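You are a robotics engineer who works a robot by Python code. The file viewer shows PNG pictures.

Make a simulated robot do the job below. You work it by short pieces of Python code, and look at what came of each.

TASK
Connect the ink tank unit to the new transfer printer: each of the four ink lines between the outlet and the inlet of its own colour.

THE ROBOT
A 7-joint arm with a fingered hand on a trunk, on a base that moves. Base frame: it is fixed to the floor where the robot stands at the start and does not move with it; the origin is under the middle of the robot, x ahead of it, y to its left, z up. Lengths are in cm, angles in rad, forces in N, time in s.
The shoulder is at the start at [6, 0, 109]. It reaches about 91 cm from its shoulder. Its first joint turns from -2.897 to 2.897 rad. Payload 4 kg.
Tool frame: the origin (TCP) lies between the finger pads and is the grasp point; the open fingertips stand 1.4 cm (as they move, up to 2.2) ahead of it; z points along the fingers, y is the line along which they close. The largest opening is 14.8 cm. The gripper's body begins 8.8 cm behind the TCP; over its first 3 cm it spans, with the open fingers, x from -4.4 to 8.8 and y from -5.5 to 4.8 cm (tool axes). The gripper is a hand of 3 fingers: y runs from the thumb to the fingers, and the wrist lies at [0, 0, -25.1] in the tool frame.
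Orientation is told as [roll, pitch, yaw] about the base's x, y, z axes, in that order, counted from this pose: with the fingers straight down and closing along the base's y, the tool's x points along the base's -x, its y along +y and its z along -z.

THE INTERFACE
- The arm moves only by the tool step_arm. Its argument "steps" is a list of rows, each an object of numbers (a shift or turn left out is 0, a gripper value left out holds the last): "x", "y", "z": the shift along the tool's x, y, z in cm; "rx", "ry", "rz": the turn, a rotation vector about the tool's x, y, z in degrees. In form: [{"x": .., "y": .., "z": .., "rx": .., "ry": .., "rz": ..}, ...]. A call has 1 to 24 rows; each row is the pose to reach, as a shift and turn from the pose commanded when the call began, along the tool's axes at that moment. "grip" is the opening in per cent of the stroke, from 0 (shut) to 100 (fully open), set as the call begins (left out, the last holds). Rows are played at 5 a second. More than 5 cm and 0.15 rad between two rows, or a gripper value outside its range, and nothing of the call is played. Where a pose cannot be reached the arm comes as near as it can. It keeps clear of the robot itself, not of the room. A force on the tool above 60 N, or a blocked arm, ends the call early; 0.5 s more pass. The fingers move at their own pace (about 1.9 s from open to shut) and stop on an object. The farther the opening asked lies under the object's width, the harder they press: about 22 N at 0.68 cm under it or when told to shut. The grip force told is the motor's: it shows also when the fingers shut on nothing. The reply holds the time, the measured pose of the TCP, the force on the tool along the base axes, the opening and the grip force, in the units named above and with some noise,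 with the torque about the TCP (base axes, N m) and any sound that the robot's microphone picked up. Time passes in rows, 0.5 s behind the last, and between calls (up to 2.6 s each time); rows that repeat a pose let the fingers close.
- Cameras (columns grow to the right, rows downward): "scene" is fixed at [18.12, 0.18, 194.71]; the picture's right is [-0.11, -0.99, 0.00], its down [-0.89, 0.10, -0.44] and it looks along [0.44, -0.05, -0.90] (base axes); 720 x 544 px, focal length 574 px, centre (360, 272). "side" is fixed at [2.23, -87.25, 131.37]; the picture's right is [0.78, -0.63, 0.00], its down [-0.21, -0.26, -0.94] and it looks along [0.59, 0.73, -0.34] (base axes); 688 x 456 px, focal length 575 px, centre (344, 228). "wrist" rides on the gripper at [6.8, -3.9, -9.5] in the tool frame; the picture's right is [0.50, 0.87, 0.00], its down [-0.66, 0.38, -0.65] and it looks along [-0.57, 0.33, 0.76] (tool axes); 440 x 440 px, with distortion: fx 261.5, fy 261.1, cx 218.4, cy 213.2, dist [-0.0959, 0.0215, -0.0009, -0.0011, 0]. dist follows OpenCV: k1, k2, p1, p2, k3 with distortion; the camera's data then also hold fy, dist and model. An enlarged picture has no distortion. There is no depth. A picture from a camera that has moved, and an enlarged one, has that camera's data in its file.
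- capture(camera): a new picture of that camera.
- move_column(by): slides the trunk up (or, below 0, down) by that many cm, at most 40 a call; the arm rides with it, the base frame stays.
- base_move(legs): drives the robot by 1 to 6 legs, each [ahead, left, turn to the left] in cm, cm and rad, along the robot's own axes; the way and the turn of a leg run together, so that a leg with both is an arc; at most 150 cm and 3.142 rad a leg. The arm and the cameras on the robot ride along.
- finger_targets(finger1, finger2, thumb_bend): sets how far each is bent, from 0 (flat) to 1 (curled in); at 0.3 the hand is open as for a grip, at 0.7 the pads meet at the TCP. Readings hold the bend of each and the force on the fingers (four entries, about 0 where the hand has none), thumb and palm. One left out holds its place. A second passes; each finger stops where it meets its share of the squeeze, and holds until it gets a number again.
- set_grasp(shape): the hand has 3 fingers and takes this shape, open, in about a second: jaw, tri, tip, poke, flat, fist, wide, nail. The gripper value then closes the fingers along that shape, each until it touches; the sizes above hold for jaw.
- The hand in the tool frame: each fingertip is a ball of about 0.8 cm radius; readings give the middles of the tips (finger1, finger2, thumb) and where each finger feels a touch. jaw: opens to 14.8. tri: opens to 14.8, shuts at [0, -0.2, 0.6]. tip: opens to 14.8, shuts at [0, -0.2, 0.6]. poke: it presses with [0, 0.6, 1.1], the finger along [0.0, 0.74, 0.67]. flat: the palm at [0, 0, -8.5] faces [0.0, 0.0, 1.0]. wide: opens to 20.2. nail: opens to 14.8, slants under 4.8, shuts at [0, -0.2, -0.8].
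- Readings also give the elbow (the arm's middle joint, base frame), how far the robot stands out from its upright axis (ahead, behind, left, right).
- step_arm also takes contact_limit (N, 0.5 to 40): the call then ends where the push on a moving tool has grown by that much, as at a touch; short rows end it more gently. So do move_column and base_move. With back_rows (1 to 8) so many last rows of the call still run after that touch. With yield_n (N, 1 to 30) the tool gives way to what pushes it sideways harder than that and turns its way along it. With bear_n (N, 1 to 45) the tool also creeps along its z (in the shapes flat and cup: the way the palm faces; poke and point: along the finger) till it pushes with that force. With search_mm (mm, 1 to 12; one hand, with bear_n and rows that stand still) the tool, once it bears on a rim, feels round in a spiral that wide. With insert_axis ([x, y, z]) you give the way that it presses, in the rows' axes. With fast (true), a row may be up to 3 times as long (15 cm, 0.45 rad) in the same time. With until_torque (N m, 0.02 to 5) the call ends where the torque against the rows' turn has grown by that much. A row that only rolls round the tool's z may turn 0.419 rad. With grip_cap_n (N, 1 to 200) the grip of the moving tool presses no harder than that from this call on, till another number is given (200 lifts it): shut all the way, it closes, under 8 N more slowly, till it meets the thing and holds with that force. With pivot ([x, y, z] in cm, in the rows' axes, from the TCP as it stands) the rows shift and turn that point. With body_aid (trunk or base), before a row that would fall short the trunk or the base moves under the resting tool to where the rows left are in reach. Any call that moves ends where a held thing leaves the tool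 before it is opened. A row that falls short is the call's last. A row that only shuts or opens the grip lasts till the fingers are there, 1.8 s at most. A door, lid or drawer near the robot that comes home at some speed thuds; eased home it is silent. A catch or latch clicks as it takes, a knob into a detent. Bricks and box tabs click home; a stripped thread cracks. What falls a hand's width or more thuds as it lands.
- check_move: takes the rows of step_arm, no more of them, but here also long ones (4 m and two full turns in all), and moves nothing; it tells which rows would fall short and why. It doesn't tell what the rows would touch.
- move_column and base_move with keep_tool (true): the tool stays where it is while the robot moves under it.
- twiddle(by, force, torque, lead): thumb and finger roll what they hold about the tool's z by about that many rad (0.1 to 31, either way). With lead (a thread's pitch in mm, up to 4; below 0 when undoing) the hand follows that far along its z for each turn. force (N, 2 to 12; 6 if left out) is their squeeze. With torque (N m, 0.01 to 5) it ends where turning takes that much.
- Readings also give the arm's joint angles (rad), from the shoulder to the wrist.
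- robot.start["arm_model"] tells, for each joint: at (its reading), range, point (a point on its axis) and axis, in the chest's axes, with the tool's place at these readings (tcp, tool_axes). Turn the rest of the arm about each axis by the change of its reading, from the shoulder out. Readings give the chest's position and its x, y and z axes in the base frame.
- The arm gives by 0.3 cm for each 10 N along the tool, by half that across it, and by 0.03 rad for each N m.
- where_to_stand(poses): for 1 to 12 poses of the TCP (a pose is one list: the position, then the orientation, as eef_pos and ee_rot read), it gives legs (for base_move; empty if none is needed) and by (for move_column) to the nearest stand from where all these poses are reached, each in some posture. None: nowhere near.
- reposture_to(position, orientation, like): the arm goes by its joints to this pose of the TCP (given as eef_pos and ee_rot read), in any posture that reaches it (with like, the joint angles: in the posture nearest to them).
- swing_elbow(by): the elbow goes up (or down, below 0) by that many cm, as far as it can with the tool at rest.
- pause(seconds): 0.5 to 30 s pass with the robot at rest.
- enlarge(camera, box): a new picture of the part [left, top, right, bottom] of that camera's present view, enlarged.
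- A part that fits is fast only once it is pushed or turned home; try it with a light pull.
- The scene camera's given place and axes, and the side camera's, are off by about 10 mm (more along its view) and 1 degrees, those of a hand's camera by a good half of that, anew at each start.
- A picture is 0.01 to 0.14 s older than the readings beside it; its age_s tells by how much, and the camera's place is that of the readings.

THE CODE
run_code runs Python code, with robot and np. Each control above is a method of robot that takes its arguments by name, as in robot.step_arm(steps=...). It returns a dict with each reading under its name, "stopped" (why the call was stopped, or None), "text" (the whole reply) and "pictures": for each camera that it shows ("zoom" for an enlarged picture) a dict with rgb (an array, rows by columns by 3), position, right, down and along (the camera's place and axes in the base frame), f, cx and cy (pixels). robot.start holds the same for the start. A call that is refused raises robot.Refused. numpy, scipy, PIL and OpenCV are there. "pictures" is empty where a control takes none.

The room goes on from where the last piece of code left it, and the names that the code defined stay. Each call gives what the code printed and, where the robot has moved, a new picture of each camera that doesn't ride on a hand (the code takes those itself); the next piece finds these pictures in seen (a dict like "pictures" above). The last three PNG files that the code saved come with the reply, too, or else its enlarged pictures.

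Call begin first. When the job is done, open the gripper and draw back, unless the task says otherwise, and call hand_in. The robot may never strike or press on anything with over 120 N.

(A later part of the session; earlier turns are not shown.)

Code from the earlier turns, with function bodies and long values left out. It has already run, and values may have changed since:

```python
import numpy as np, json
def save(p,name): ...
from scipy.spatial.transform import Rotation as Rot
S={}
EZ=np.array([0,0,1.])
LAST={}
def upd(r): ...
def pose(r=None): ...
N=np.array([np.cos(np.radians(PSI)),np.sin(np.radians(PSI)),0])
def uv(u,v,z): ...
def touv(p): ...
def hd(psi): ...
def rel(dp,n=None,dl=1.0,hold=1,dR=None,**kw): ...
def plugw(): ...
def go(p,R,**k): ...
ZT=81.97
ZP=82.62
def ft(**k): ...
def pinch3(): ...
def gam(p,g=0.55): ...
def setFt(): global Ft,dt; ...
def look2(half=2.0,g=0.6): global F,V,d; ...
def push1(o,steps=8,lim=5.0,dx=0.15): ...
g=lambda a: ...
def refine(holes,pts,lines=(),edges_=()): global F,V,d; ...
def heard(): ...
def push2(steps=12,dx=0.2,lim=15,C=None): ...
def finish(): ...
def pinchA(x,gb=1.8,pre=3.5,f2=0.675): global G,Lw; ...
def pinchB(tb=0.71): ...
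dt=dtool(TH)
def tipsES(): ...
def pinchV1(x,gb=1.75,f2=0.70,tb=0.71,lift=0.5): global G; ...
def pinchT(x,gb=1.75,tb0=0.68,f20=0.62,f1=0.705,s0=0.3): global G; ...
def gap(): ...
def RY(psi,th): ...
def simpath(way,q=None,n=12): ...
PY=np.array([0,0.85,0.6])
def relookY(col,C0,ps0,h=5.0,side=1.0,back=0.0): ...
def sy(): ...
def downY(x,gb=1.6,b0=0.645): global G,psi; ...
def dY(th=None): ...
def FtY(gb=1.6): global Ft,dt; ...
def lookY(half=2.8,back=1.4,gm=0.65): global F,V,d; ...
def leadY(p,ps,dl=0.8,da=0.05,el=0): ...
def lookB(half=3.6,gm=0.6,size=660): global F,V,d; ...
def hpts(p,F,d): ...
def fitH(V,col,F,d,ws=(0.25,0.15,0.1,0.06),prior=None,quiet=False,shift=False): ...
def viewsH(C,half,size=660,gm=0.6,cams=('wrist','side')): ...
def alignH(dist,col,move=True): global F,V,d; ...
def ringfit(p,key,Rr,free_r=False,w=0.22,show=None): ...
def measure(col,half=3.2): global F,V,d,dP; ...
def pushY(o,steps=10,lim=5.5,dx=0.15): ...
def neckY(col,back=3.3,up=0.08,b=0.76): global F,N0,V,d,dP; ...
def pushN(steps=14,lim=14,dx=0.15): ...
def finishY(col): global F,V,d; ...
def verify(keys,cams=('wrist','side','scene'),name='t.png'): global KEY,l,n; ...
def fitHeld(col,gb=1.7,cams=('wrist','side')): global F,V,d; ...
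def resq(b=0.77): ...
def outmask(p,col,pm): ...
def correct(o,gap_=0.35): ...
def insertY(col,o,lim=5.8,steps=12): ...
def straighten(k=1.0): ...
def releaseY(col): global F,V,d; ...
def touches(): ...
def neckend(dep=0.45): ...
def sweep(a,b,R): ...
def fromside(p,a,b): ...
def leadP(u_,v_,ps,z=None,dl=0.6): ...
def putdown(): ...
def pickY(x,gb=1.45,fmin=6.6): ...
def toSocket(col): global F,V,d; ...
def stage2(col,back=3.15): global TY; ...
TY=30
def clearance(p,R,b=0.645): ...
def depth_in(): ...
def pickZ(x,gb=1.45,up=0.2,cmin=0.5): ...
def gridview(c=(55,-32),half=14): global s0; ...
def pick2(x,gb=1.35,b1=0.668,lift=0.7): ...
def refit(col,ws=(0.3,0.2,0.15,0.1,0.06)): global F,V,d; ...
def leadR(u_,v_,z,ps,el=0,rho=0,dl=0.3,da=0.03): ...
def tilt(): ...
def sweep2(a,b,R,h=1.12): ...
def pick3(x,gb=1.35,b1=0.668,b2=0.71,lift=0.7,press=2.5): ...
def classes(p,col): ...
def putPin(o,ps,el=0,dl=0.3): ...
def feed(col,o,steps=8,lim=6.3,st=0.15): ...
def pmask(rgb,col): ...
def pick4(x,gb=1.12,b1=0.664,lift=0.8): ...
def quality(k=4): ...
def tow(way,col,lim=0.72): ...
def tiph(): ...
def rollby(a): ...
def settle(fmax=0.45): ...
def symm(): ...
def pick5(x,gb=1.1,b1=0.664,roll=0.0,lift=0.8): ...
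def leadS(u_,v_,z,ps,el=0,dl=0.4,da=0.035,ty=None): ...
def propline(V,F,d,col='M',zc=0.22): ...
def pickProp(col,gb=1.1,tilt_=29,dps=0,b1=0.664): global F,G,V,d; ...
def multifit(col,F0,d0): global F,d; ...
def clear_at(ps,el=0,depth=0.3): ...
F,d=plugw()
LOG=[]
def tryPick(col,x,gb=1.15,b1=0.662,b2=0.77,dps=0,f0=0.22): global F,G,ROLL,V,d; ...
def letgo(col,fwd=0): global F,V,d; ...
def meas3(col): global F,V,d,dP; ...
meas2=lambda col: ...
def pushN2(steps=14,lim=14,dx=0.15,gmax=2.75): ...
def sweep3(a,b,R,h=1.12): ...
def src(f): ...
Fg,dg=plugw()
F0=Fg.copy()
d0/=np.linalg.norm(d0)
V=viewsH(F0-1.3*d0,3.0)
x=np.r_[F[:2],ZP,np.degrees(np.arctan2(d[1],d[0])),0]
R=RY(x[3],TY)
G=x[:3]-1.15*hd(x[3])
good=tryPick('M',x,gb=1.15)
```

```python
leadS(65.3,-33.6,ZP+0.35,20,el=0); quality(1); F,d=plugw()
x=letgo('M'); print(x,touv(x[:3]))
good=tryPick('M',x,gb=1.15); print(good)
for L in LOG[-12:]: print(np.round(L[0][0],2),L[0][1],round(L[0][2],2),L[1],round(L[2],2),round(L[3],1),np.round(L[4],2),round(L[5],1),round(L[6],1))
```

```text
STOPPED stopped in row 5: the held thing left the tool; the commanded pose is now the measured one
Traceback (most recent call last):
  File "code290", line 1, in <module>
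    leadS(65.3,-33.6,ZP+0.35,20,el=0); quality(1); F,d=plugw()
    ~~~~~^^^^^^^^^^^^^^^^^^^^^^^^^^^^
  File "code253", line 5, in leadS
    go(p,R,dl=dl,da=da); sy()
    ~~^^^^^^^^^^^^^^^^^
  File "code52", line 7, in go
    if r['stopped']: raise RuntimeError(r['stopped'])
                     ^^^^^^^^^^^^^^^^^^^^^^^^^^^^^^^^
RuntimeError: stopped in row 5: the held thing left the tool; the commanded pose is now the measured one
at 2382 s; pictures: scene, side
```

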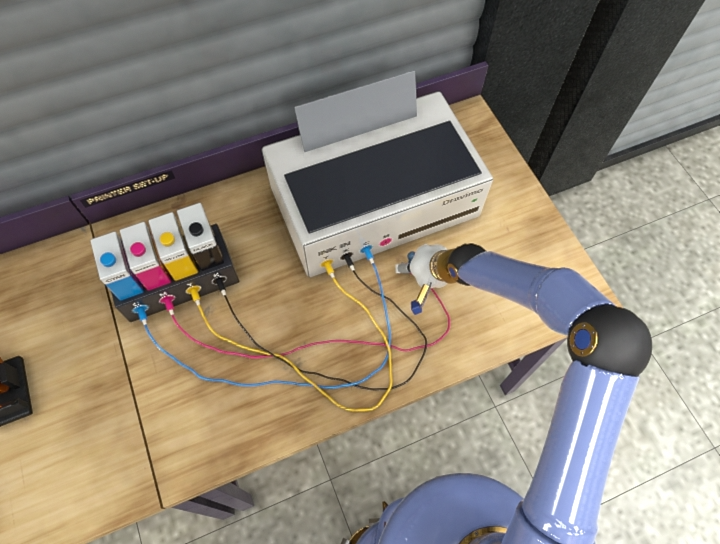

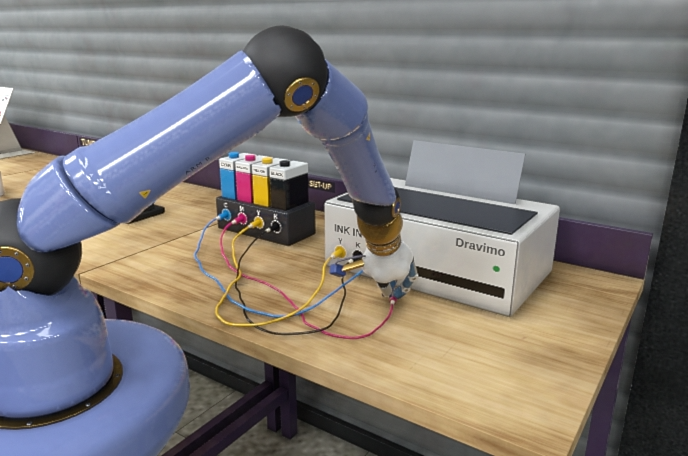

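```python
def lookdrop(col):
    global F,d,V
    Fg,dg=plugw()
    ft(finger1=0.645,finger2=0.645); rel([0,0,1.5],n=3,hold=2); upd(robot.pause(seconds=0.5))
    F0=Fg.copy(); F0[2]=ZP; d0=np.r_[dg[:2],0]; d0/=np.linalg.norm(d0); V=viewsH(F0-1.3*d0,3.0); multifit(col,F0,d0)
    return np.r_[F[:2],ZP,np.degrees(np.arctan2(d[1],d[0])),0]
x=lookdrop('M'); print(x,touv(x[:3]))
for L in LOG: print(np.round(L[0][0],2),L[0][1],round(L[0][2],2),L[1],round(L[2],2),round(L[3],1),np.round(L[4],2),round(L[5],1),round(L[6],1))
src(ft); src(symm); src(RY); print(PY)
```

```text
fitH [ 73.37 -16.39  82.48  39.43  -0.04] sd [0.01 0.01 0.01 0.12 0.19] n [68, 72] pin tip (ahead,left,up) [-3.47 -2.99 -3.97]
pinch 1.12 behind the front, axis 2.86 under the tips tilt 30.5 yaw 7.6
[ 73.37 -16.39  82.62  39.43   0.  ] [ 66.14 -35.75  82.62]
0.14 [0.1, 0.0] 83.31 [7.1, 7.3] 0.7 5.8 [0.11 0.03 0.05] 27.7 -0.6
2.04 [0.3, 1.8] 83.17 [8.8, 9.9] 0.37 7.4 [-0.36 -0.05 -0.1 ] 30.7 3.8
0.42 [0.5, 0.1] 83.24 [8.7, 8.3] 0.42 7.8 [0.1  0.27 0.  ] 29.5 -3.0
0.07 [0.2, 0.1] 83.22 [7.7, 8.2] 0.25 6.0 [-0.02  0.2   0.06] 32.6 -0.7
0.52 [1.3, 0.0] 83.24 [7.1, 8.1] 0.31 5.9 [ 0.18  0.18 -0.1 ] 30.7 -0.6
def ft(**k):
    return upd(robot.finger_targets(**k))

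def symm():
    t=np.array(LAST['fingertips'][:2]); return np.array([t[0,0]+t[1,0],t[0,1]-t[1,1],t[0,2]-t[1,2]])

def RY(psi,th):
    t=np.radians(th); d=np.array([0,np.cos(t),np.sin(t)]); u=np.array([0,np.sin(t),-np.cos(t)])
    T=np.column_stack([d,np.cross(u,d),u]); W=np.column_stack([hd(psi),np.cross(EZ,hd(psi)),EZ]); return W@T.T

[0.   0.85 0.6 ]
at 2386 s; pictures: scene, side, loc.png
```

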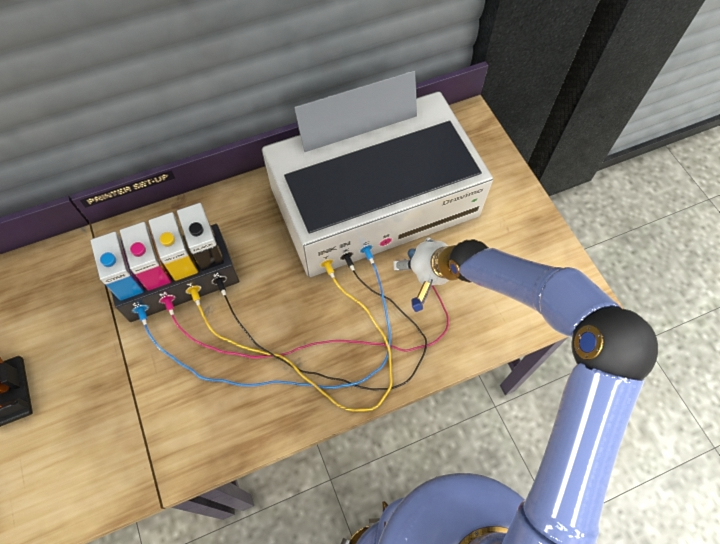

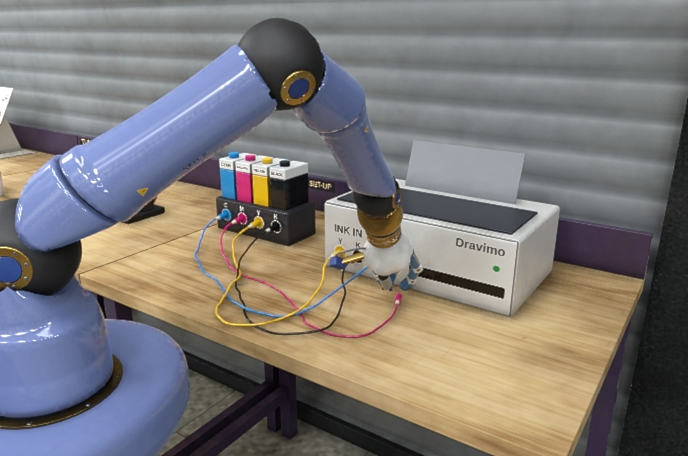

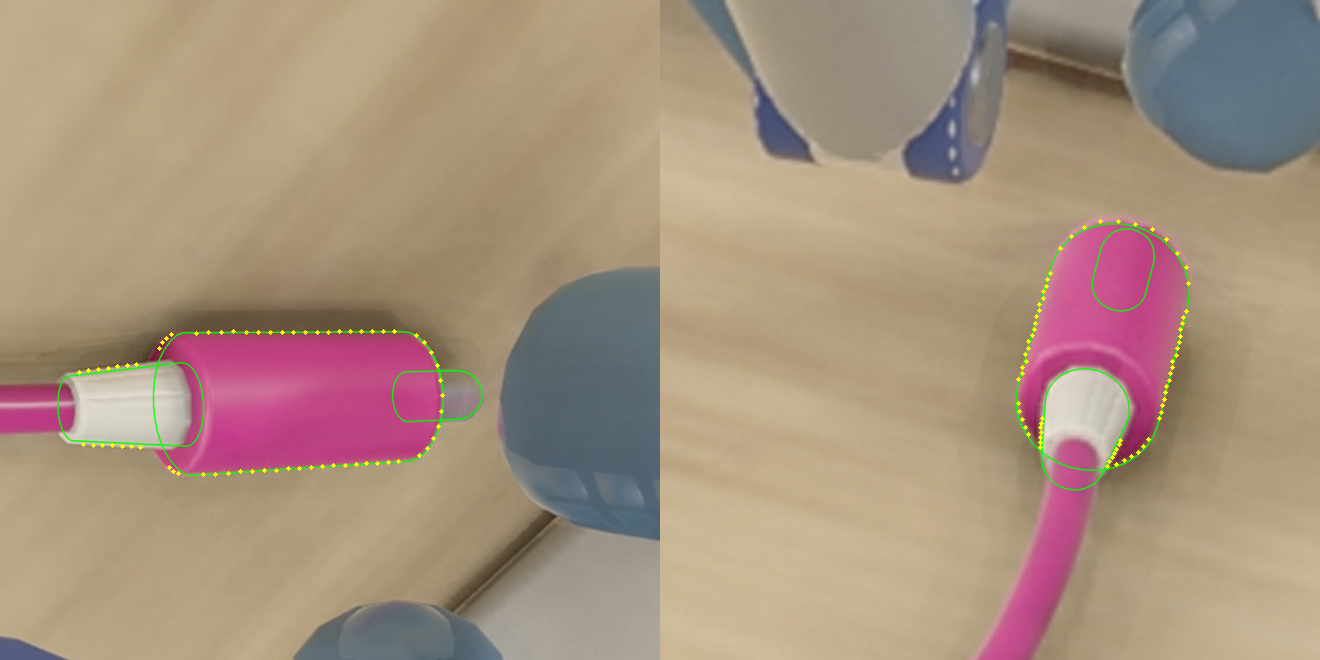

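```python
def okhold():
    L=LOG[-1]; q,f,a,tl,yw=L[2:]
    return q<0.45 and f>7.4 and abs(a[0])<0.3 and abs(a[1])<0.3 and tl>26 and abs(yw)<10
for k in range(3):
    tryPick('M',x,gb=1.15)
    if okhold(): print('GOOD'); break
    x=letgo('M'); print(touv(x[:3]),x[3])
```

```text
Traceback (most recent call last):
  File "code272", line 6, in tryPick
    if clearance(G-R@PY,R)<0.9: raise RuntimeError('too near')
       ~~~~~~~~~^^^^^^^^^^
  File "code180", line 4, in clearance
    u1=max(touv(p+R@q)[0] for q in cam); u2=max(touv(p+R@np.array(q))[0] for q in tips+kn+[[0,2.55,-3.76]])+1.0
  File "code180", line 4, in <genexpr>
    u1=max(touv(p+R@q)[0] for q in cam); u2=max(touv(p+R@np.array(q))[0] for q in tips+kn+[[0,2.55,-3.76]])+1.0
           ~~~~^^^^^^^
  File "code7", line 40, in touv
    def touv(p): return np.array([p@N,p@L,p[2]])
                                      ~^~
ValueError: setting an array element with a sequence. The requested array has an inhomogeneous shape after 1 dimensions. The detected shape was (7,) + inhomogeneous part.
at 2386 s; pictures: none, as the robot has not moved
```

```python
L=np.cross(EZ,N); print(N,L,touv(S['pM']),touv(S['pC']),touv(x[:3]))
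assert abs(touv(x[:3])[1]+35.75)<0.05
def okhold():
    q,f,a,tl,yw=LOG[-1][2:]
    return q<0.45 and f>7.4 and abs(a[0])<0.3 and abs(a[1])<0.3 and tl>26 and abs(yw)<10
for kk in range(3):
    tryPick('M',x,gb=1.15)
    if okhold(): print('GOOD'); break
    x=letgo('M'); print(touv(x[:3]),x[3])
```

```text
[0.96 0.27 0.  ] [-0.27  0.96  0.  ] [ 70.4  -32.36  86.46] [ 70.36 -27.86  86.46] [ 66.14 -35.75  82.62]
pos [ 71.73 -18.02  83.11] F [-0.06, -0.65, 1.62] b [0.66, 0.66, 1.0] ff [0.8, 0.1, 0.0] tips [[1.46, 0.78, 0.61], [-1.35, 0.78, 0.53]] touch [[1.46, 0.29, 1.44], None] gap 2.81 h [1.0, 1.07]  
pos [ 71.82 -18.01  83.3 ] F [1.18, -0.05, 3.12] b [0.68, 0.71, 1.0] ff [8.6, 8.4, 0.1] tips [[1.36, 0.5, 0.46], [-1.0, 0.24, 0.33]] touch [[0.82, 0.29, 0.64], [-0.45, 0.19, 0.72]] gap 2.38 h [1.18, 1.16]  
touch below tips [0.28 0.32] sep 1.19 forces [7.3 7.2] tips [[1.21, 0.39, 0.44], [-0.9, 0.07, 0.32]]
fitH [ 72.97 -16.79  83.17  35.06   1.34] sd [0.01 0.01 0.02 0.28 0.35] n [54, 32] pin tip (ahead,left,up) [-3.95 -3.33 -3.26]
pinch 1.29 behind the front, axis 0.60 under the tips tilt 28.7 yaw -4.4
asym [0.31 0.32 0.12] roll 0.020000000000000018
fitH [ 73.41 -17.14  82.59  37.87   0.5 ] sd [0.01 0.01 0.01 0.13 0.19] n [71, 67] pin tip (ahead,left,up) [-3.64 -3.75 -3.85]
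pinch 0.74 behind the front, axis 1.77 under the tips tilt 29.5 yaw -1.6
[ 65.97 -36.48  82.62] 37.866812641220115
pos [ 71.69 -18.52  83.19] F [0.1, 0.0, 0.91] b [0.66, 0.66, 1.0] ff [0.3, 0.9, 0.0] tips [[1.31, 0.82, 0.66], [-1.28, 0.88, 0.61]] touch [[0.51, 0.71, 0.82], [-1.0, 0.49, 1.21]] gap 2.59 h [1.08, 1.12]  
pos [ 71.71 -18.35  83.29] F [0.7, 0.81, 2.86] b [0.71, 0.67, 1.0] ff [8.4, 9.6, 0.0] tips [[0.96, 0.12, 0.29], [-1.29, 0.44, 0.62]] touch [[0.45, 0.2, 0.92], [-0.82, 0.28, 0.63]] gap 2.30 h [1.14, 0.99]  
touch below tips [0.61 0.21] sep 1.21 forces [7.47 7.7 ] tips [[0.96, 0.12, 0.29], [-1.33, 0.4, 0.51]]
fitH [ 73.07 -18.    82.92  34.46  -4.66] sd [0.03 0.02 0.01 0.35 0.37] n [38, 19] pin tip (ahead,left,up) [-4.2  -4.53 -3.61]
pinch 1.03 behind the front, axis 0.76 under the tips tilt 34.7 yaw -3.3
asym [-0.37 -0.28 -0.22] roll 0.6399999999999999
fitH [ 74.41 -18.69  82.58  30.6    0.28] sd [0.01 0.01 0.01 0.13 0.19] n [69, 67] pin tip (ahead,left,up) [-3.08 -5.63 -3.87]
pinch 1.20 behind the front, axis 1.85 under the tips tilt 29.7 yaw -7.1
[ 66.51 -38.24  82.62] 30.600488556630307
pose error 0.31 0.43
pos [ 72.81 -19.84  83.26] F [0.25, 0.11, 0.1] b [0.66, 0.66, 1.0] ff [0.0, 0.2, 0.0] tips [[1.22, 0.8, 0.55], [-1.4, 0.81, 0.66]] touch [None, None] gap 2.62 h [1.22, 1.12]  
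pos [ 72.76 -19.76  83.3 ] F [0.85, 0.72, 1.8] b [0.7, 0.7, 1.0] ff [8.4, 8.5, 0.1] tips [[0.96, 0.3, 0.28], [-1.16, 0.3, 0.21]] touch [[0.59, 0.14, 0.54], [-0.58, 0.08, 0.56]] gap 2.12 h [1.24, 1.3]  
touch below tips [0.68 0.64] sep 1.20 forces [8.1  8.13] tips [[1.0, 0.18, 0.24], [-1.03, 0.21, 0.27]]
fitH [ 73.95 -19.11  83.25  30.04   7.36] sd [0.01 0.01 0.01 0.19 0.23] n [49, 43] pin tip (ahead,left,up) [-3.65 -5.91 -3.09]
pinch 1.15 behind the front, axis 0.83 under the tips tilt 22.8 yaw -0.4
asym [-0.03 -0.03 -0.03] roll -0.10000000000000031
fitH [ 74.74 -19.39  82.46  27.36   0.22] sd [0.01 0.   0.01 0.11 0.16] n [68, 71] pin tip (ahead,left,up) [-2.95 -6.44 -3.99]
pinch 0.84 behind the front, axis 2.15 under the tips tilt 29.9 yaw -3.1
[ 66.64 -39.01  82.62] 27.359688026997908
at 2458 s; pictures: scene, side, loc.png
```

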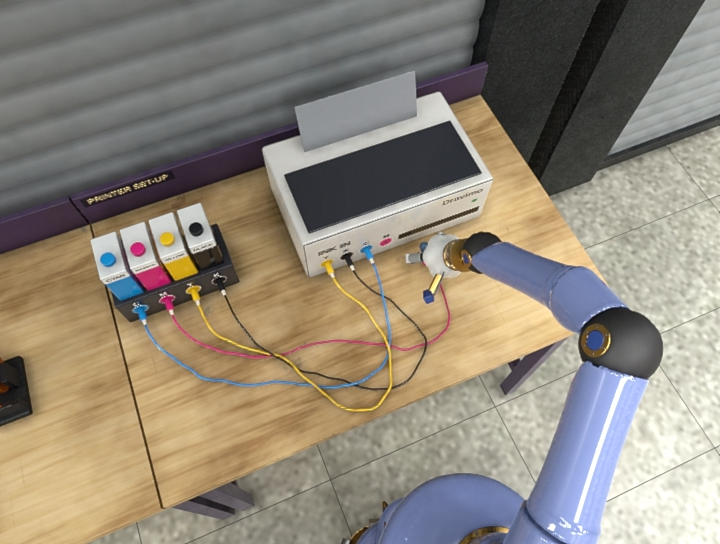

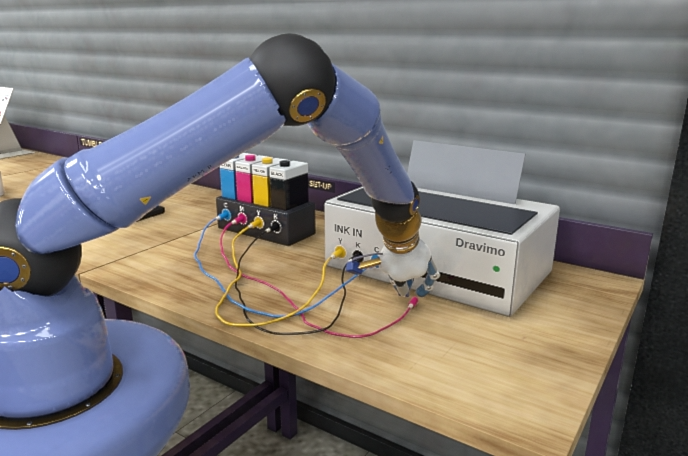

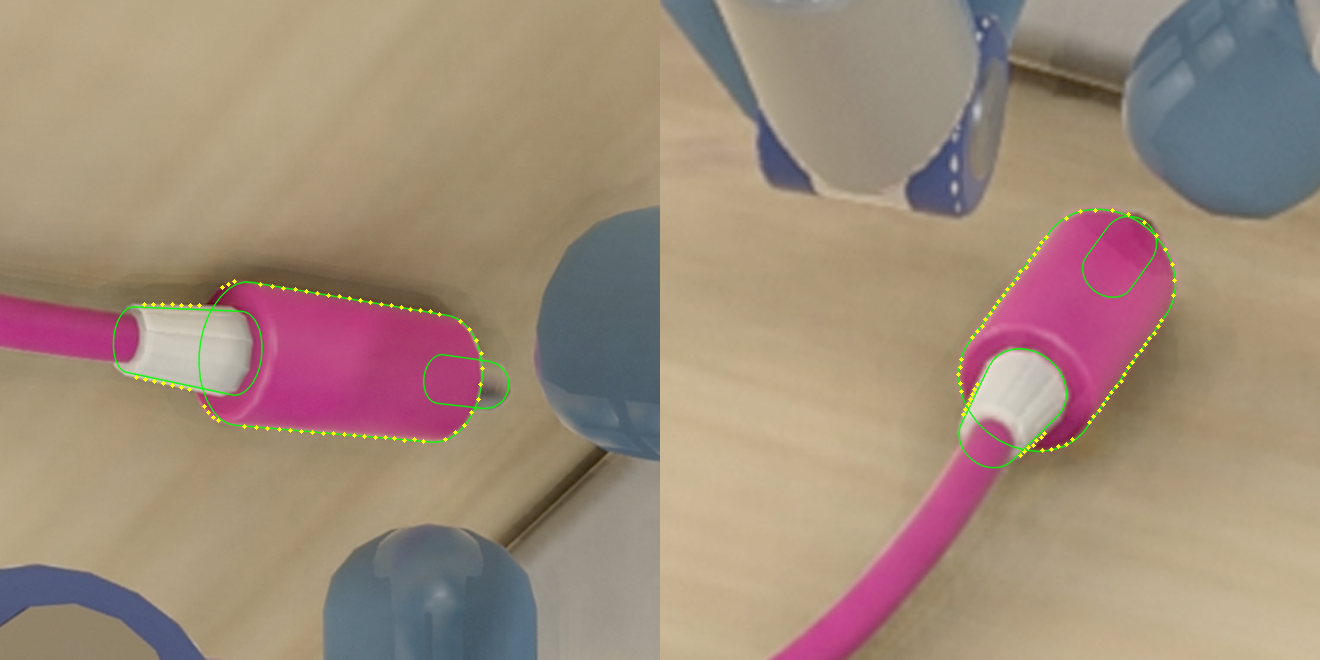

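```python
def letgo2(col,ut=65.3,vt=-36.5,mx=1.2):
    global F,d
    F,d=plugw(); e=uv(ut,vt,F[2])-F; e[2]=0; ne=np.linalg.norm(e)
    if ne>mx: e*=mx/ne
    rel(e,n=4,hold=1); F,d=plugw()
    return letgo(col)
ROLL=0.0
for kk in range(3):
    tryPick('M',x,gb=1.15,f0=0.4)
    if okhold(): print('GOOD'); break
    x=letgo2('M'); print(touv(x[:3]),x[3])
```

```text
pos [ 72.97 -20.35  83.11] F [0.16, -0.05, 1.05] b [0.66, 0.66, 1.0] ff [1.1, 0.9, 0.0] tips [[1.42, 0.81, 0.59], [-1.48, 0.81, 0.59]] touch [[1.4, 0.38, 1.34], [-1.38, 0.38, 1.41]] gap 2.90 h [1.03, 1.03]  
pos [ 72.92 -20.37  83.29] F [0.23, -0.06, 3.31] b [0.69, 0.69, 1.0] ff [7.8, 8.5, 0.1] tips [[1.28, 0.29, 0.38], [-1.11, 0.42, 0.55]] touch [[0.77, 0.22, 0.75], [-0.72, 0.22, 0.84]] gap 2.40 h [1.13, 1.06]  
touch below tips [0.28 0.15] sep 1.14 forces [5.5 5.6] tips [[1.28, 0.29, 0.38], [-1.11, 0.42, 0.55]]
fitH [ 74.2  -19.7   83.12  29.52  -1.69] sd [0.01 0.01 0.01 0.19 0.19] n [52, 42] pin tip (ahead,left,up) [-3.57 -6.55 -3.37]
pinch 0.99 behind the front, axis 0.59 under the tips tilt 31.6 yaw 1.9
asym [ 0.17 -0.13 -0.17] roll 0.0
fitH [ 74.09 -18.88  82.58  32.39   0.09] sd [0.01 0.01 0.01 0.12 0.15] n [68, 73] pin tip (ahead,left,up) [-3.45 -5.69 -3.88]
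pinch 0.69 behind the front, axis 1.91 under the tips tilt 29.9 yaw 4.8
[ 66.15 -38.33  82.62] 32.387444121811356
pos [ 72.08 -19.96  83.19] F [-0.24, 0.69, 3.34] b [0.67, 0.66, 1.0] ff [0.6, 2.6, 0.1] tips [[1.29, 0.77, 0.57], [-1.49, 0.85, 0.56]] touch [[0.93, 0.42, 1.05], [-1.4, 0.19, 1.36]] gap 2.78 h [1.12, 1.15]  
pos [ 72.1  -19.96  83.2 ] F [0.55, 0.87, 3.63] b [0.71, 0.68, 1.0] ff [8.4, 9.0, 0.0] tips [[0.9, 0.18, 0.34], [-1.35, 0.39, 0.42]] touch [[0.43, 0.21, 0.64], [-0.77, 0.23, 0.61]] gap 2.26 h [1.03, 1.05]  
touch below tips [0.49 0.08] sep 1.23 forces [7.1  7.37] tips [[0.9, 0.06, 0.29], [-1.18, 0.21, 0.4]]
fitH [ 73.35 -19.39  83.25  36.28   2.21] sd [0.01 0.01 0.01 0.24 0.25] n [45, 41] pin tip (ahead,left,up) [-4.32 -5.91 -3.17]
pinch 1.12 behind the front, axis 0.42 under the tips tilt 27.8 yaw 3.9
asym [-0.28 -0.15 -0.11] roll 0.33999999999999986
fitH [ 74.55 -18.98  82.5   29.38   0.13] sd [0.01 0.01 0.01 0.12 0.16] n [70, 65] pin tip (ahead,left,up) [-3.02 -5.96 -3.96]
pinch 1.24 behind the front, axis 1.86 under the tips tilt 29.9 yaw -3.0
[ 66.57 -38.56  82.62] 29.38121814676845
pos [ 72.6  -19.98  83.17] F [-0.05, -0.22, 0.18] b [0.66, 0.66, 1.0] ff [0.7, 0.1, 0.1] tips [[1.22, 0.83, 0.61], [-1.44, 0.81, 0.57]] touch [[1.25, 0.49, 1.41], None] gap 2.66 h [1.08, 1.12]  
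pos [ 72.61 -19.96  83.22] F [0.8, 0.51, 2.23] b [0.68, 0.71, 1.0] ff [9.2, 7.8, 0.0] tips [[1.26, 0.36, 0.37], [-0.88, 0.17, 0.23]] touch [[0.75, 0.12, 0.74], [-0.42, 0.31, 0.69]] gap 2.15 h [1.11, 1.14]  
touch below tips [0.2  0.37] sep 1.18 forces [6.57 7.2 ] tips [[1.28, 0.25, 0.48], [-0.88, 0.17, 0.23]]
fitH [ 73.67 -19.26  83.17  26.13   0.71] sd [0.01 0.01 0.01 0.18 0.21] n [51, 37] pin tip (ahead,left,up) [-3.94 -6.03 -3.27]
pinch 1.01 behind the front, axis 0.43 under the tips tilt 29.2 yaw -3.2
asym [0.4  0.08 0.25] roll -0.21999999999999997
fitH [ 73.94 -18.61  82.44  31.77   0.16] sd [0.01 0.01 0.01 0.2  0.24] n [71, 61] pin tip (ahead,left,up) [-3.51 -5.4  -4.01]
pinch 0.63 behind the front, axis 2.45 under the tips tilt 29.7 yaw 2.4
[ 66.08 -38.04  82.62] 31.770684991500485
at 2532 s; pictures: scene, side, loc.png
```

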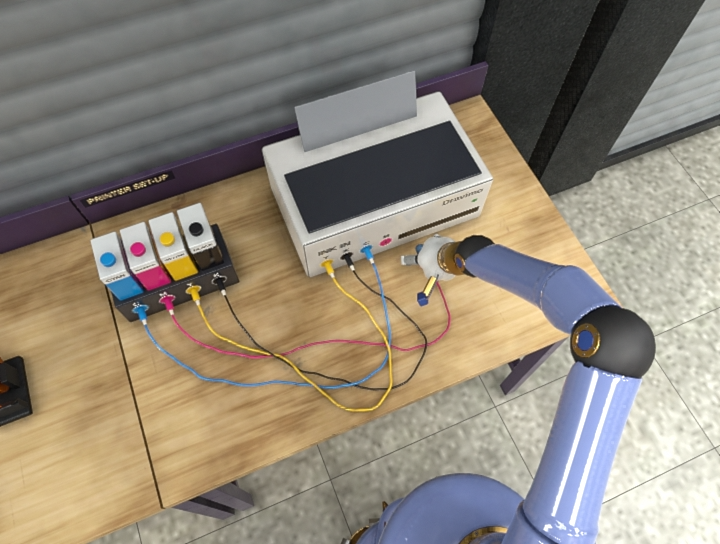

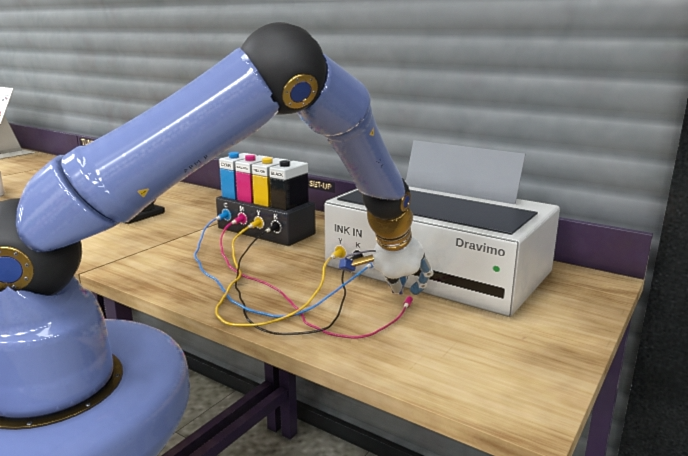

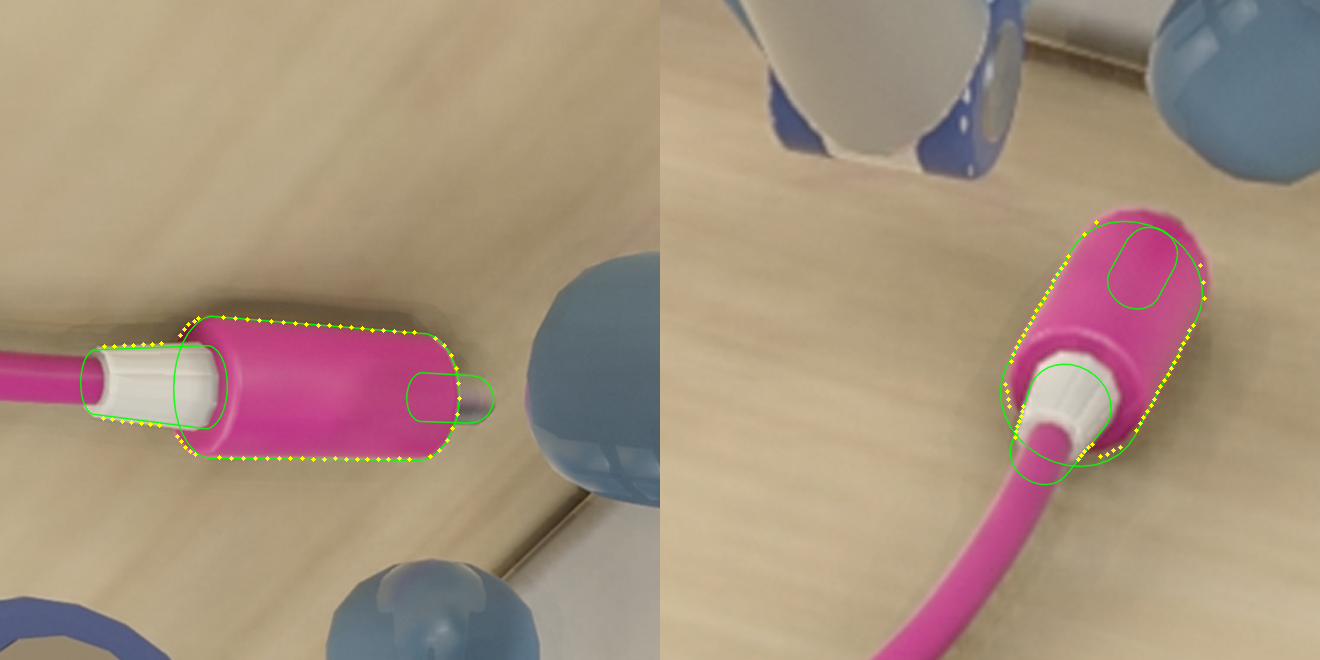

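```python
def tryPick2(col,x,gb=1.2,b1=0.662,b2=0.77,dps=0,f0=0.4,up=0.035,nup=6,ftar=1.0):
    global G,F,d,V,ROLL
    ps=x[3]+dps; R=RY(ps,TY); R=Rot.from_rotvec(hd(ps)*np.radians(ROLL)).as_matrix()@R
    G=x[:3]-gb*hd(x[3]); G[2]=ZP
    if clearance(G-R@PY,R)<0.9: raise RuntimeError('too near')
    ft(finger1=0.645,finger2=0.645)
    go(G+1.9*EZ-R@PY,R,dl=0.6,contact_limit=4); upd(robot.pause(seconds=0.5))
    e=G-(pose()[0]+pose()[1]@PY); e[2]=min(0,(ZT+1.5)-(pose()[0]+pose()[1]@PY)[2]); rel(e,n=5,hold=2,contact_limit=3)
    ft(finger1=b1,finger2=b1); upd(robot.pause(seconds=0.5))
    for i in range(30):
        rel([0,0,-0.035],n=1,hold=2)
        if LAST['stopped']: break
        if max(LAST['finger forces'][:2])>0.5 or (LAST['mean force'][2]>f0+0.3): break
    upd(robot.pause(seconds=0.5)); ff=LAST['finger forces'][:2]; pre=(LAST['mean force'][2],ff,pose()[0][2])
    sy(); ft(finger1=b2,finger2=b2); upd(robot.pause(seconds=0.5)); sy()
    for i in range(nup):
        if LAST['mean force'][2]<ftar: break
        rel([0,0,up],n=1,hold=4); print('  up',i,LAST['mean force'][2],LAST['finger forces'][:2])
    ft(finger1=b2,finger2=b2); upd(robot.pause(seconds=0.5)); sy(); sq=LAST['finger forces'][:2]
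    rel([0,0,0.6],n=3,hold=3); q,f=quality(3); a=symm()
    FtY(gb+0.1); F,d=plugw(); F=F-0.15*EZ; V=viewsH(F-1.3*d,3.0); multifit(col,F,d)
    yaw=np.degrees(np.arcsin(dt[0])); print('asym',a,'roll',ROLL); LOG.append((pre,sq,q,f,a,tilt(),yaw))
    ROLL+=float(np.clip(1.0*a[0],-0.5,0.5))
ROLL=0.1
tryPick2('M',x); print(okhold())
```

```text
pos [ 72.06 -19.9   83.17] F [-0.37, 0.03, 1.48] b [0.66, 0.66, 1.0] ff [0.0, 1.4, 0.0] tips [[1.54, 0.69, 0.43], [-1.32, 0.79, 0.63]] touch [None, [-1.28, 0.35, 1.35]] gap 2.87 h [1.18, 1.05]  
pos [ 71.96 -19.84  83.23] F [0.05, 0.87, 2.29] b [0.71, 0.68, 1.0] ff [8.9, 9.6, 0.0] tips [[0.89, 0.08, 0.17], [-1.38, 0.37, 0.39]] touch [[0.47, 0.17, 0.71], [-0.84, 0.2, 0.72]] gap 2.30 h [1.15, 1.11]  
  up 0 1.23 [8.2, 8.7]
  up 1 -0.04 [7.5, 7.6]
pos [ 72.07 -19.77  83.42] F [0.04, -0.17, -0.17] b [0.71, 0.68, 1.0] ff [8.8, 8.8, 0.0] tips [[0.89, 0.08, 0.17], [-1.29, 0.31, 0.4]] touch [[0.38, 0.03, 0.74], [-0.79, 0.12, 0.65]] gap 2.20 h [1.34, 1.26]  
touch below tips [0.44 0.29] sep 1.19 forces [8.77 8.63] tips [[0.89, 0.08, 0.17], [-1.29, 0.31, 0.4]]
fitH [ 73.59 -18.92  83.16  37.56  -0.15] sd [0.01 0.01 0.01 0.24 0.25] n [42, 41] pin tip (ahead,left,up) [-3.97 -5.51 -3.3 ]
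pinch 1.40 behind the front, axis 0.58 under the tips tilt 30.3 yaw 5.8
asym [-0.4  -0.23 -0.23] roll 0.1
False
at 2553 s; pictures: scene, side, loc.png
```

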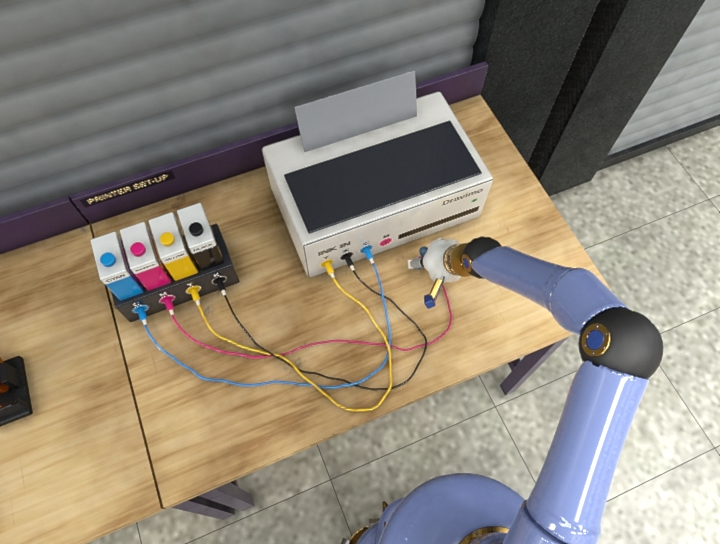

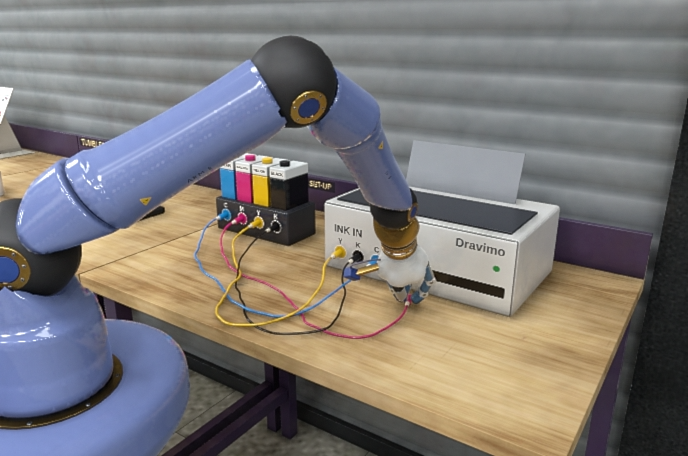

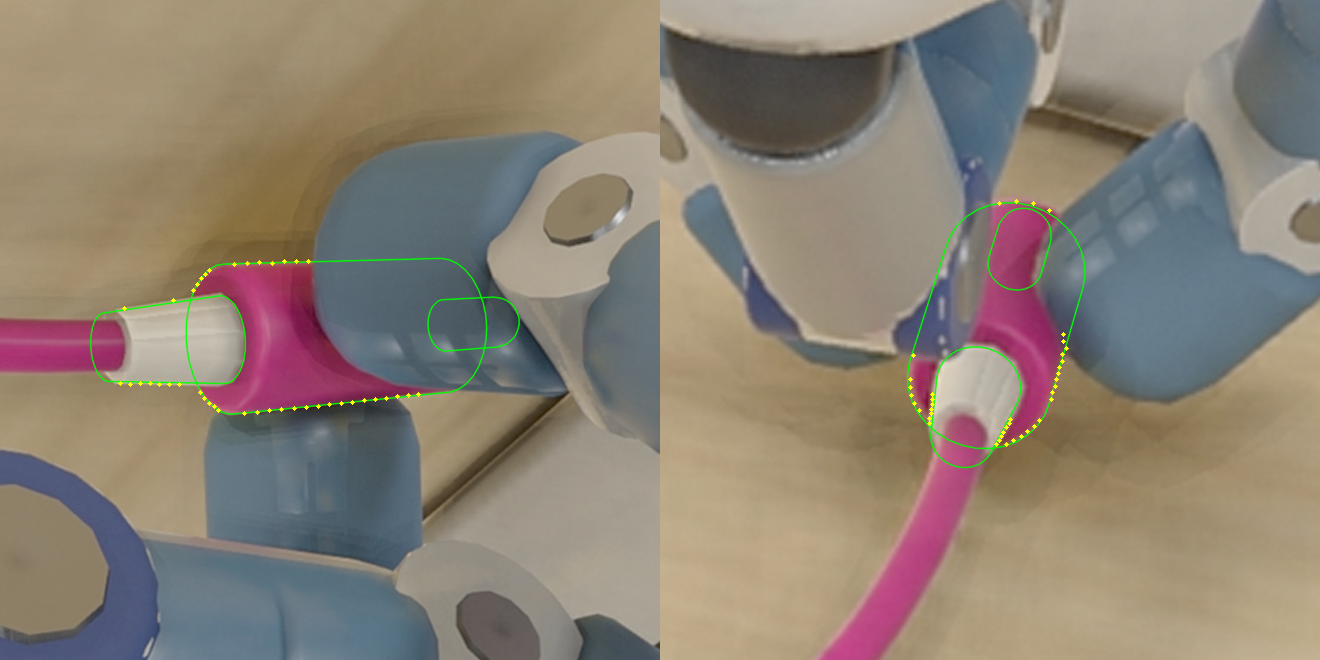

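```python
def ffm(k=2):
    A=[]
    for i in range(k): upd(robot.pause(seconds=0.5)); A.append(LAST['finger forces'][:2])
    return np.mean(A,0)
def tryPick3(col,x,gb=1.15,b1=0.662,b2=0.77,dps=0,up=0.035,nup=6,ftar=1.3):
    global G,F,d,V,ROLL
    ps=x[3]+dps; R0=RY(ps,TY); R=Rot.from_rotvec(hd(ps)*np.radians(ROLL)).as_matrix()@R0
    G=x[:3]-gb*hd(x[3]); G[2]=ZP
    if clearance(G-R@PY,R)<0.9: raise RuntimeError('too near')
    ft(finger1=0.645,finger2=0.645)
    go(G+1.9*EZ-R@PY,R,dl=0.6,contact_limit=4); upd(robot.pause(seconds=0.5))
    e=G-(pose()[0]+pose()[1]@PY); e[2]=min(0,(ZT+1.5)-(pose()[0]+pose()[1]@PY)[2]); rel(e,n=5,hold=2,contact_limit=3)
    ft(finger1=b1,finger2=b1); upd(robot.pause(seconds=0.5))
    for i in range(30):
        rel([0,0,-0.03],n=1,hold=2)
        if LAST['stopped']: break
        ff=LAST['finger forces'][:2]
        if min(ff)>0.35 or max(ff)>1.3: break
    ff=ffm(); print('touch',ff); pre=(LAST['mean force'][2],ff,pose()[0][2])
    sy(); ft(finger1=b2,finger2=b2); upd(robot.pause(seconds=0.5)); sy()
    for i in range(nup):
        if LAST['mean force'][2]<ftar: break
        rel([0,0,up],n=1,hold=4); print('  up',i,LAST['mean force'][2],LAST['finger forces'][:2])
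    ft(finger1=b2,finger2=b2); upd(robot.pause(seconds=0.5)); sy(); sq=LAST['finger forces'][:2]
    rel([0,0,0.6],n=3,hold=3); q,f=quality(3); a=symm()
    FtY(gb+0.1); F,d=plugw(); F=F-0.15*EZ; V=viewsH(F-1.3*d,3.0); multifit(col,F,d)
    yaw=np.degrees(np.arcsin(dt[0])); print('asym',a,'roll',ROLL); LOG.append((pre,sq,q,f,a,tilt(),yaw))
    ROLL+=float(np.clip(1.0*a[0],-0.5,0.5))
def okhold():
    q,f,a,tl,yw=LOG[-1][2:]
    return q<0.42 and f>7.6 and abs(a[0])<0.25 and abs(a[1])<0.28 and tl>26 and abs(yw)<9
ROLL=-0.15
for kk in range(3):
    x=letgo2('M'); print(touv(x[:3]),x[3])
    tryPick3('M',x)
    if okhold(): print('GOOD'); break
```

```text
fitH [ 74.22 -18.92  82.68  30.4    0.24] sd [0.01 0.01 0.01 0.15 0.19] n [70, 63] pin tip (ahead,left,up) [-3.33 -5.8  -3.77]
pinch 1.35 behind the front, axis 1.76 under the tips tilt 29.9 yaw -1.4
[ 66.26 -38.42  82.62] 30.402470385031645
touch [1.25 1.9 ]
pos [ 72.59 -20.08  83.24] F [-0.37, -0.63, 2.17] b [0.66, 0.66, 1.0] ff [0.6, 3.8, 0.1] tips [[1.38, 0.69, 0.56], [-1.19, 0.76, 0.7]] touch [[0.97, 0.39, 1.11], [-1.3, 0.35, 1.53]] gap 2.57 h [1.13, 1.05]  
pos [ 72.6  -19.99  83.3 ] F [2.07, 0.35, 5.82] b [0.68, 0.68, 1.0] ff [7.2, 9.9, 0.0] tips [[1.22, 0.4, 0.45], [-0.97, 0.6, 0.63]] touch [[0.72, 0.21, 0.65], [-0.64, 0.27, 0.98]] gap 2.21 h [1.14, 1.09]  
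  up 0 3.46 [6.9, 8.6]
  up 1 3.47 [6.8, 8.7]
  up 2 3.21 [6.8, 8.6]
  up 3 2.21 [6.0, 7.2]
  up 4 1.72 [6.1, 7.3]
  up 5 1.74 [6.0, 7.4]
pos [ 72.47 -20.14  83.43] F [0.04, 0.81, 2.05] b [0.7, 0.69, 1.0] ff [8.0, 9.0, 0.1] tips [[1.08, 0.19, 0.39], [-1.17, 0.25, 0.49]] touch [[0.58, 0.13, 0.6], [-0.63, 0.16, 0.75]] gap 2.25 h [1.22, 1.16]  
touch below tips [0.2  0.16] sep 1.19 forces [7.43 7.37] tips [[1.08, 0.19, 0.39], [-1.11, 0.2, 0.54]]
fitH [ 73.88 -19.15  82.91  33.85  -2.26] sd [0.01 0.01 0.01 0.23 0.27] n [47, 36] pin tip (ahead,left,up) [-3.73 -5.87 -3.58]
pinch 1.25 behind the front, axis 0.50 under the tips tilt 32.3 yaw 3.3
asym [-0.03 -0.01 -0.15] roll -0.15
fitH [ 74.25 -18.85  82.53  30.56   0.17] sd [0.01 0.01 0.01 0.13 0.19] n [65, 70] pin tip (ahead,left,up) [-3.28 -5.74 -3.92]
pinch 1.12 behind the front, axis 1.99 under the tips tilt 30.0 yaw 0.1
[ 66.32 -38.36  82.62] 30.56121278955826
touch [1.45 0.75]
pos [ 72.42 -19.79  83.16] F [-0.23, 0.12, 2.22] b [0.66, 0.66, 1.0] ff [1.0, 1.2, 0.0] tips [[1.32, 0.78, 0.51], [-1.29, 0.79, 0.62]] touch [[1.34, 0.31, 1.25], [-1.18, 0.4, 1.27]] gap 2.61 h [1.13, 1.05]  
pos [ 72.42 -19.76  83.2 ] F [0.3, 0.31, 3.07] b [0.69, 0.69, 1.0] ff [7.3, 8.1, 0.0] tips [[1.22, 0.36, 0.41], [-1.12, 0.35, 0.44]] touch [[0.67, 0.12, 0.52], [-0.53, 0.19, 0.69]] gap 2.34 h [1.04, 1.03]  
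  up 0 3.01 [7.1, 7.9]
  up 1 3.31 [6.7, 8.5]
  up 2 1.47 [5.9, 6.8]
  up 3 1.34 [5.9, 6.8]
  up 4 -0.08 [5.5, 5.5]
pos [ 72.26 -19.89  83.24] F [0.35, -0.08, 0.36] b [0.7, 0.7, 1.0] ff [7.9, 7.6, 0.0] tips [[1.14, 0.17, 0.24], [-1.08, 0.2, 0.35]] touch [[0.62, 0.06, 0.45], [-0.62, 0.09, 0.54]] gap 2.22 h [1.14, 1.07]  
touch below tips [0.51 0.37] sep 1.21 forces [7.03 7.07] tips [[0.99, 0.24, 0.26], [-1.02, 0.22, 0.43]]
fitH [ 73.67 -19.    82.97  32.37   1.49] sd [0.01 0.01 0.01 0.19 0.25] n [47, 41] pin tip (ahead,left,up) [-3.88 -5.68 -3.47]
pinch 1.23 behind the front, axis 0.73 under the tips tilt 28.1 yaw 1.8
asym [-0.03  0.02 -0.17] roll -0.18000000000000002
fitH [ 74.28 -18.79  82.51  30.3    0.19] sd [0.01 0.   0.01 0.11 0.15] n [66, 71] pin tip (ahead,left,up) [-3.23 -5.69 -3.94]
pinch 1.01 behind the front, axis 2.18 under the tips tilt 29.5 yaw -0.2
[ 66.36 -38.31  82.62] 30.298163380240165
touch [0.8  1.05]
pos [ 72.42 -19.93  83.16] F [-0.46, -0.14, 1.34] b [0.66, 0.66, 1.0] ff [1.5, 0.3, 0.1] tips [[1.33, 0.8, 0.62], [-1.32, 0.83, 0.59]] touch [[1.28, 0.35, 1.39], None] gap 2.65 h [1.06, 1.09]  
pos [ 72.45 -19.94  83.24] F [0.38, -0.18, 3.01] b [0.68, 0.69, 1.0] ff [7.5, 6.6, 0.0] tips [[1.06, 0.43, 0.48], [-1.09, 0.32, 0.39]] touch [[0.71, 0.25, 0.72], [-0.56, 0.3, 0.59]] gap 2.15 h [1.07, 1.09]  
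  up 0 2.61 [7.5, 6.6]
  up 1 2.64 [7.5, 6.8]
  up 2 1.15 [6.4, 6.1]
pos [ 72.43 -19.85  83.33] F [1.21, 0.44, 1.92] b [0.69, 0.7, 1.0] ff [9.1, 8.3, 0.0] tips [[1.07, 0.3, 0.46], [-1.09, 0.24, 0.27]] touch [[0.66, 0.21, 0.57], [-0.56, 0.14, 0.6]] gap 2.17 h [1.11, 1.24]  
touch below tips [0.3  0.56] sep 1.21 forces [7.3  7.57] tips [[1.07, 0.18, 0.43], [-1.0, 0.2, 0.26]]
fitH [ 73.62 -19.11  83.04  35.55   3.19] sd [0.01 0.01 0.01 0.22 0.3 ] n [50, 42] pin tip (ahead,left,up) [-3.98 -5.73 -3.36]
pinch 1.07 behind the front, axis 0.62 under the tips tilt 26.8 yaw 5.1
asym [ 0.07 -0.02  0.17] roll -0.21000000000000005
at 2659 s; pictures: scene, side, loc.png
```

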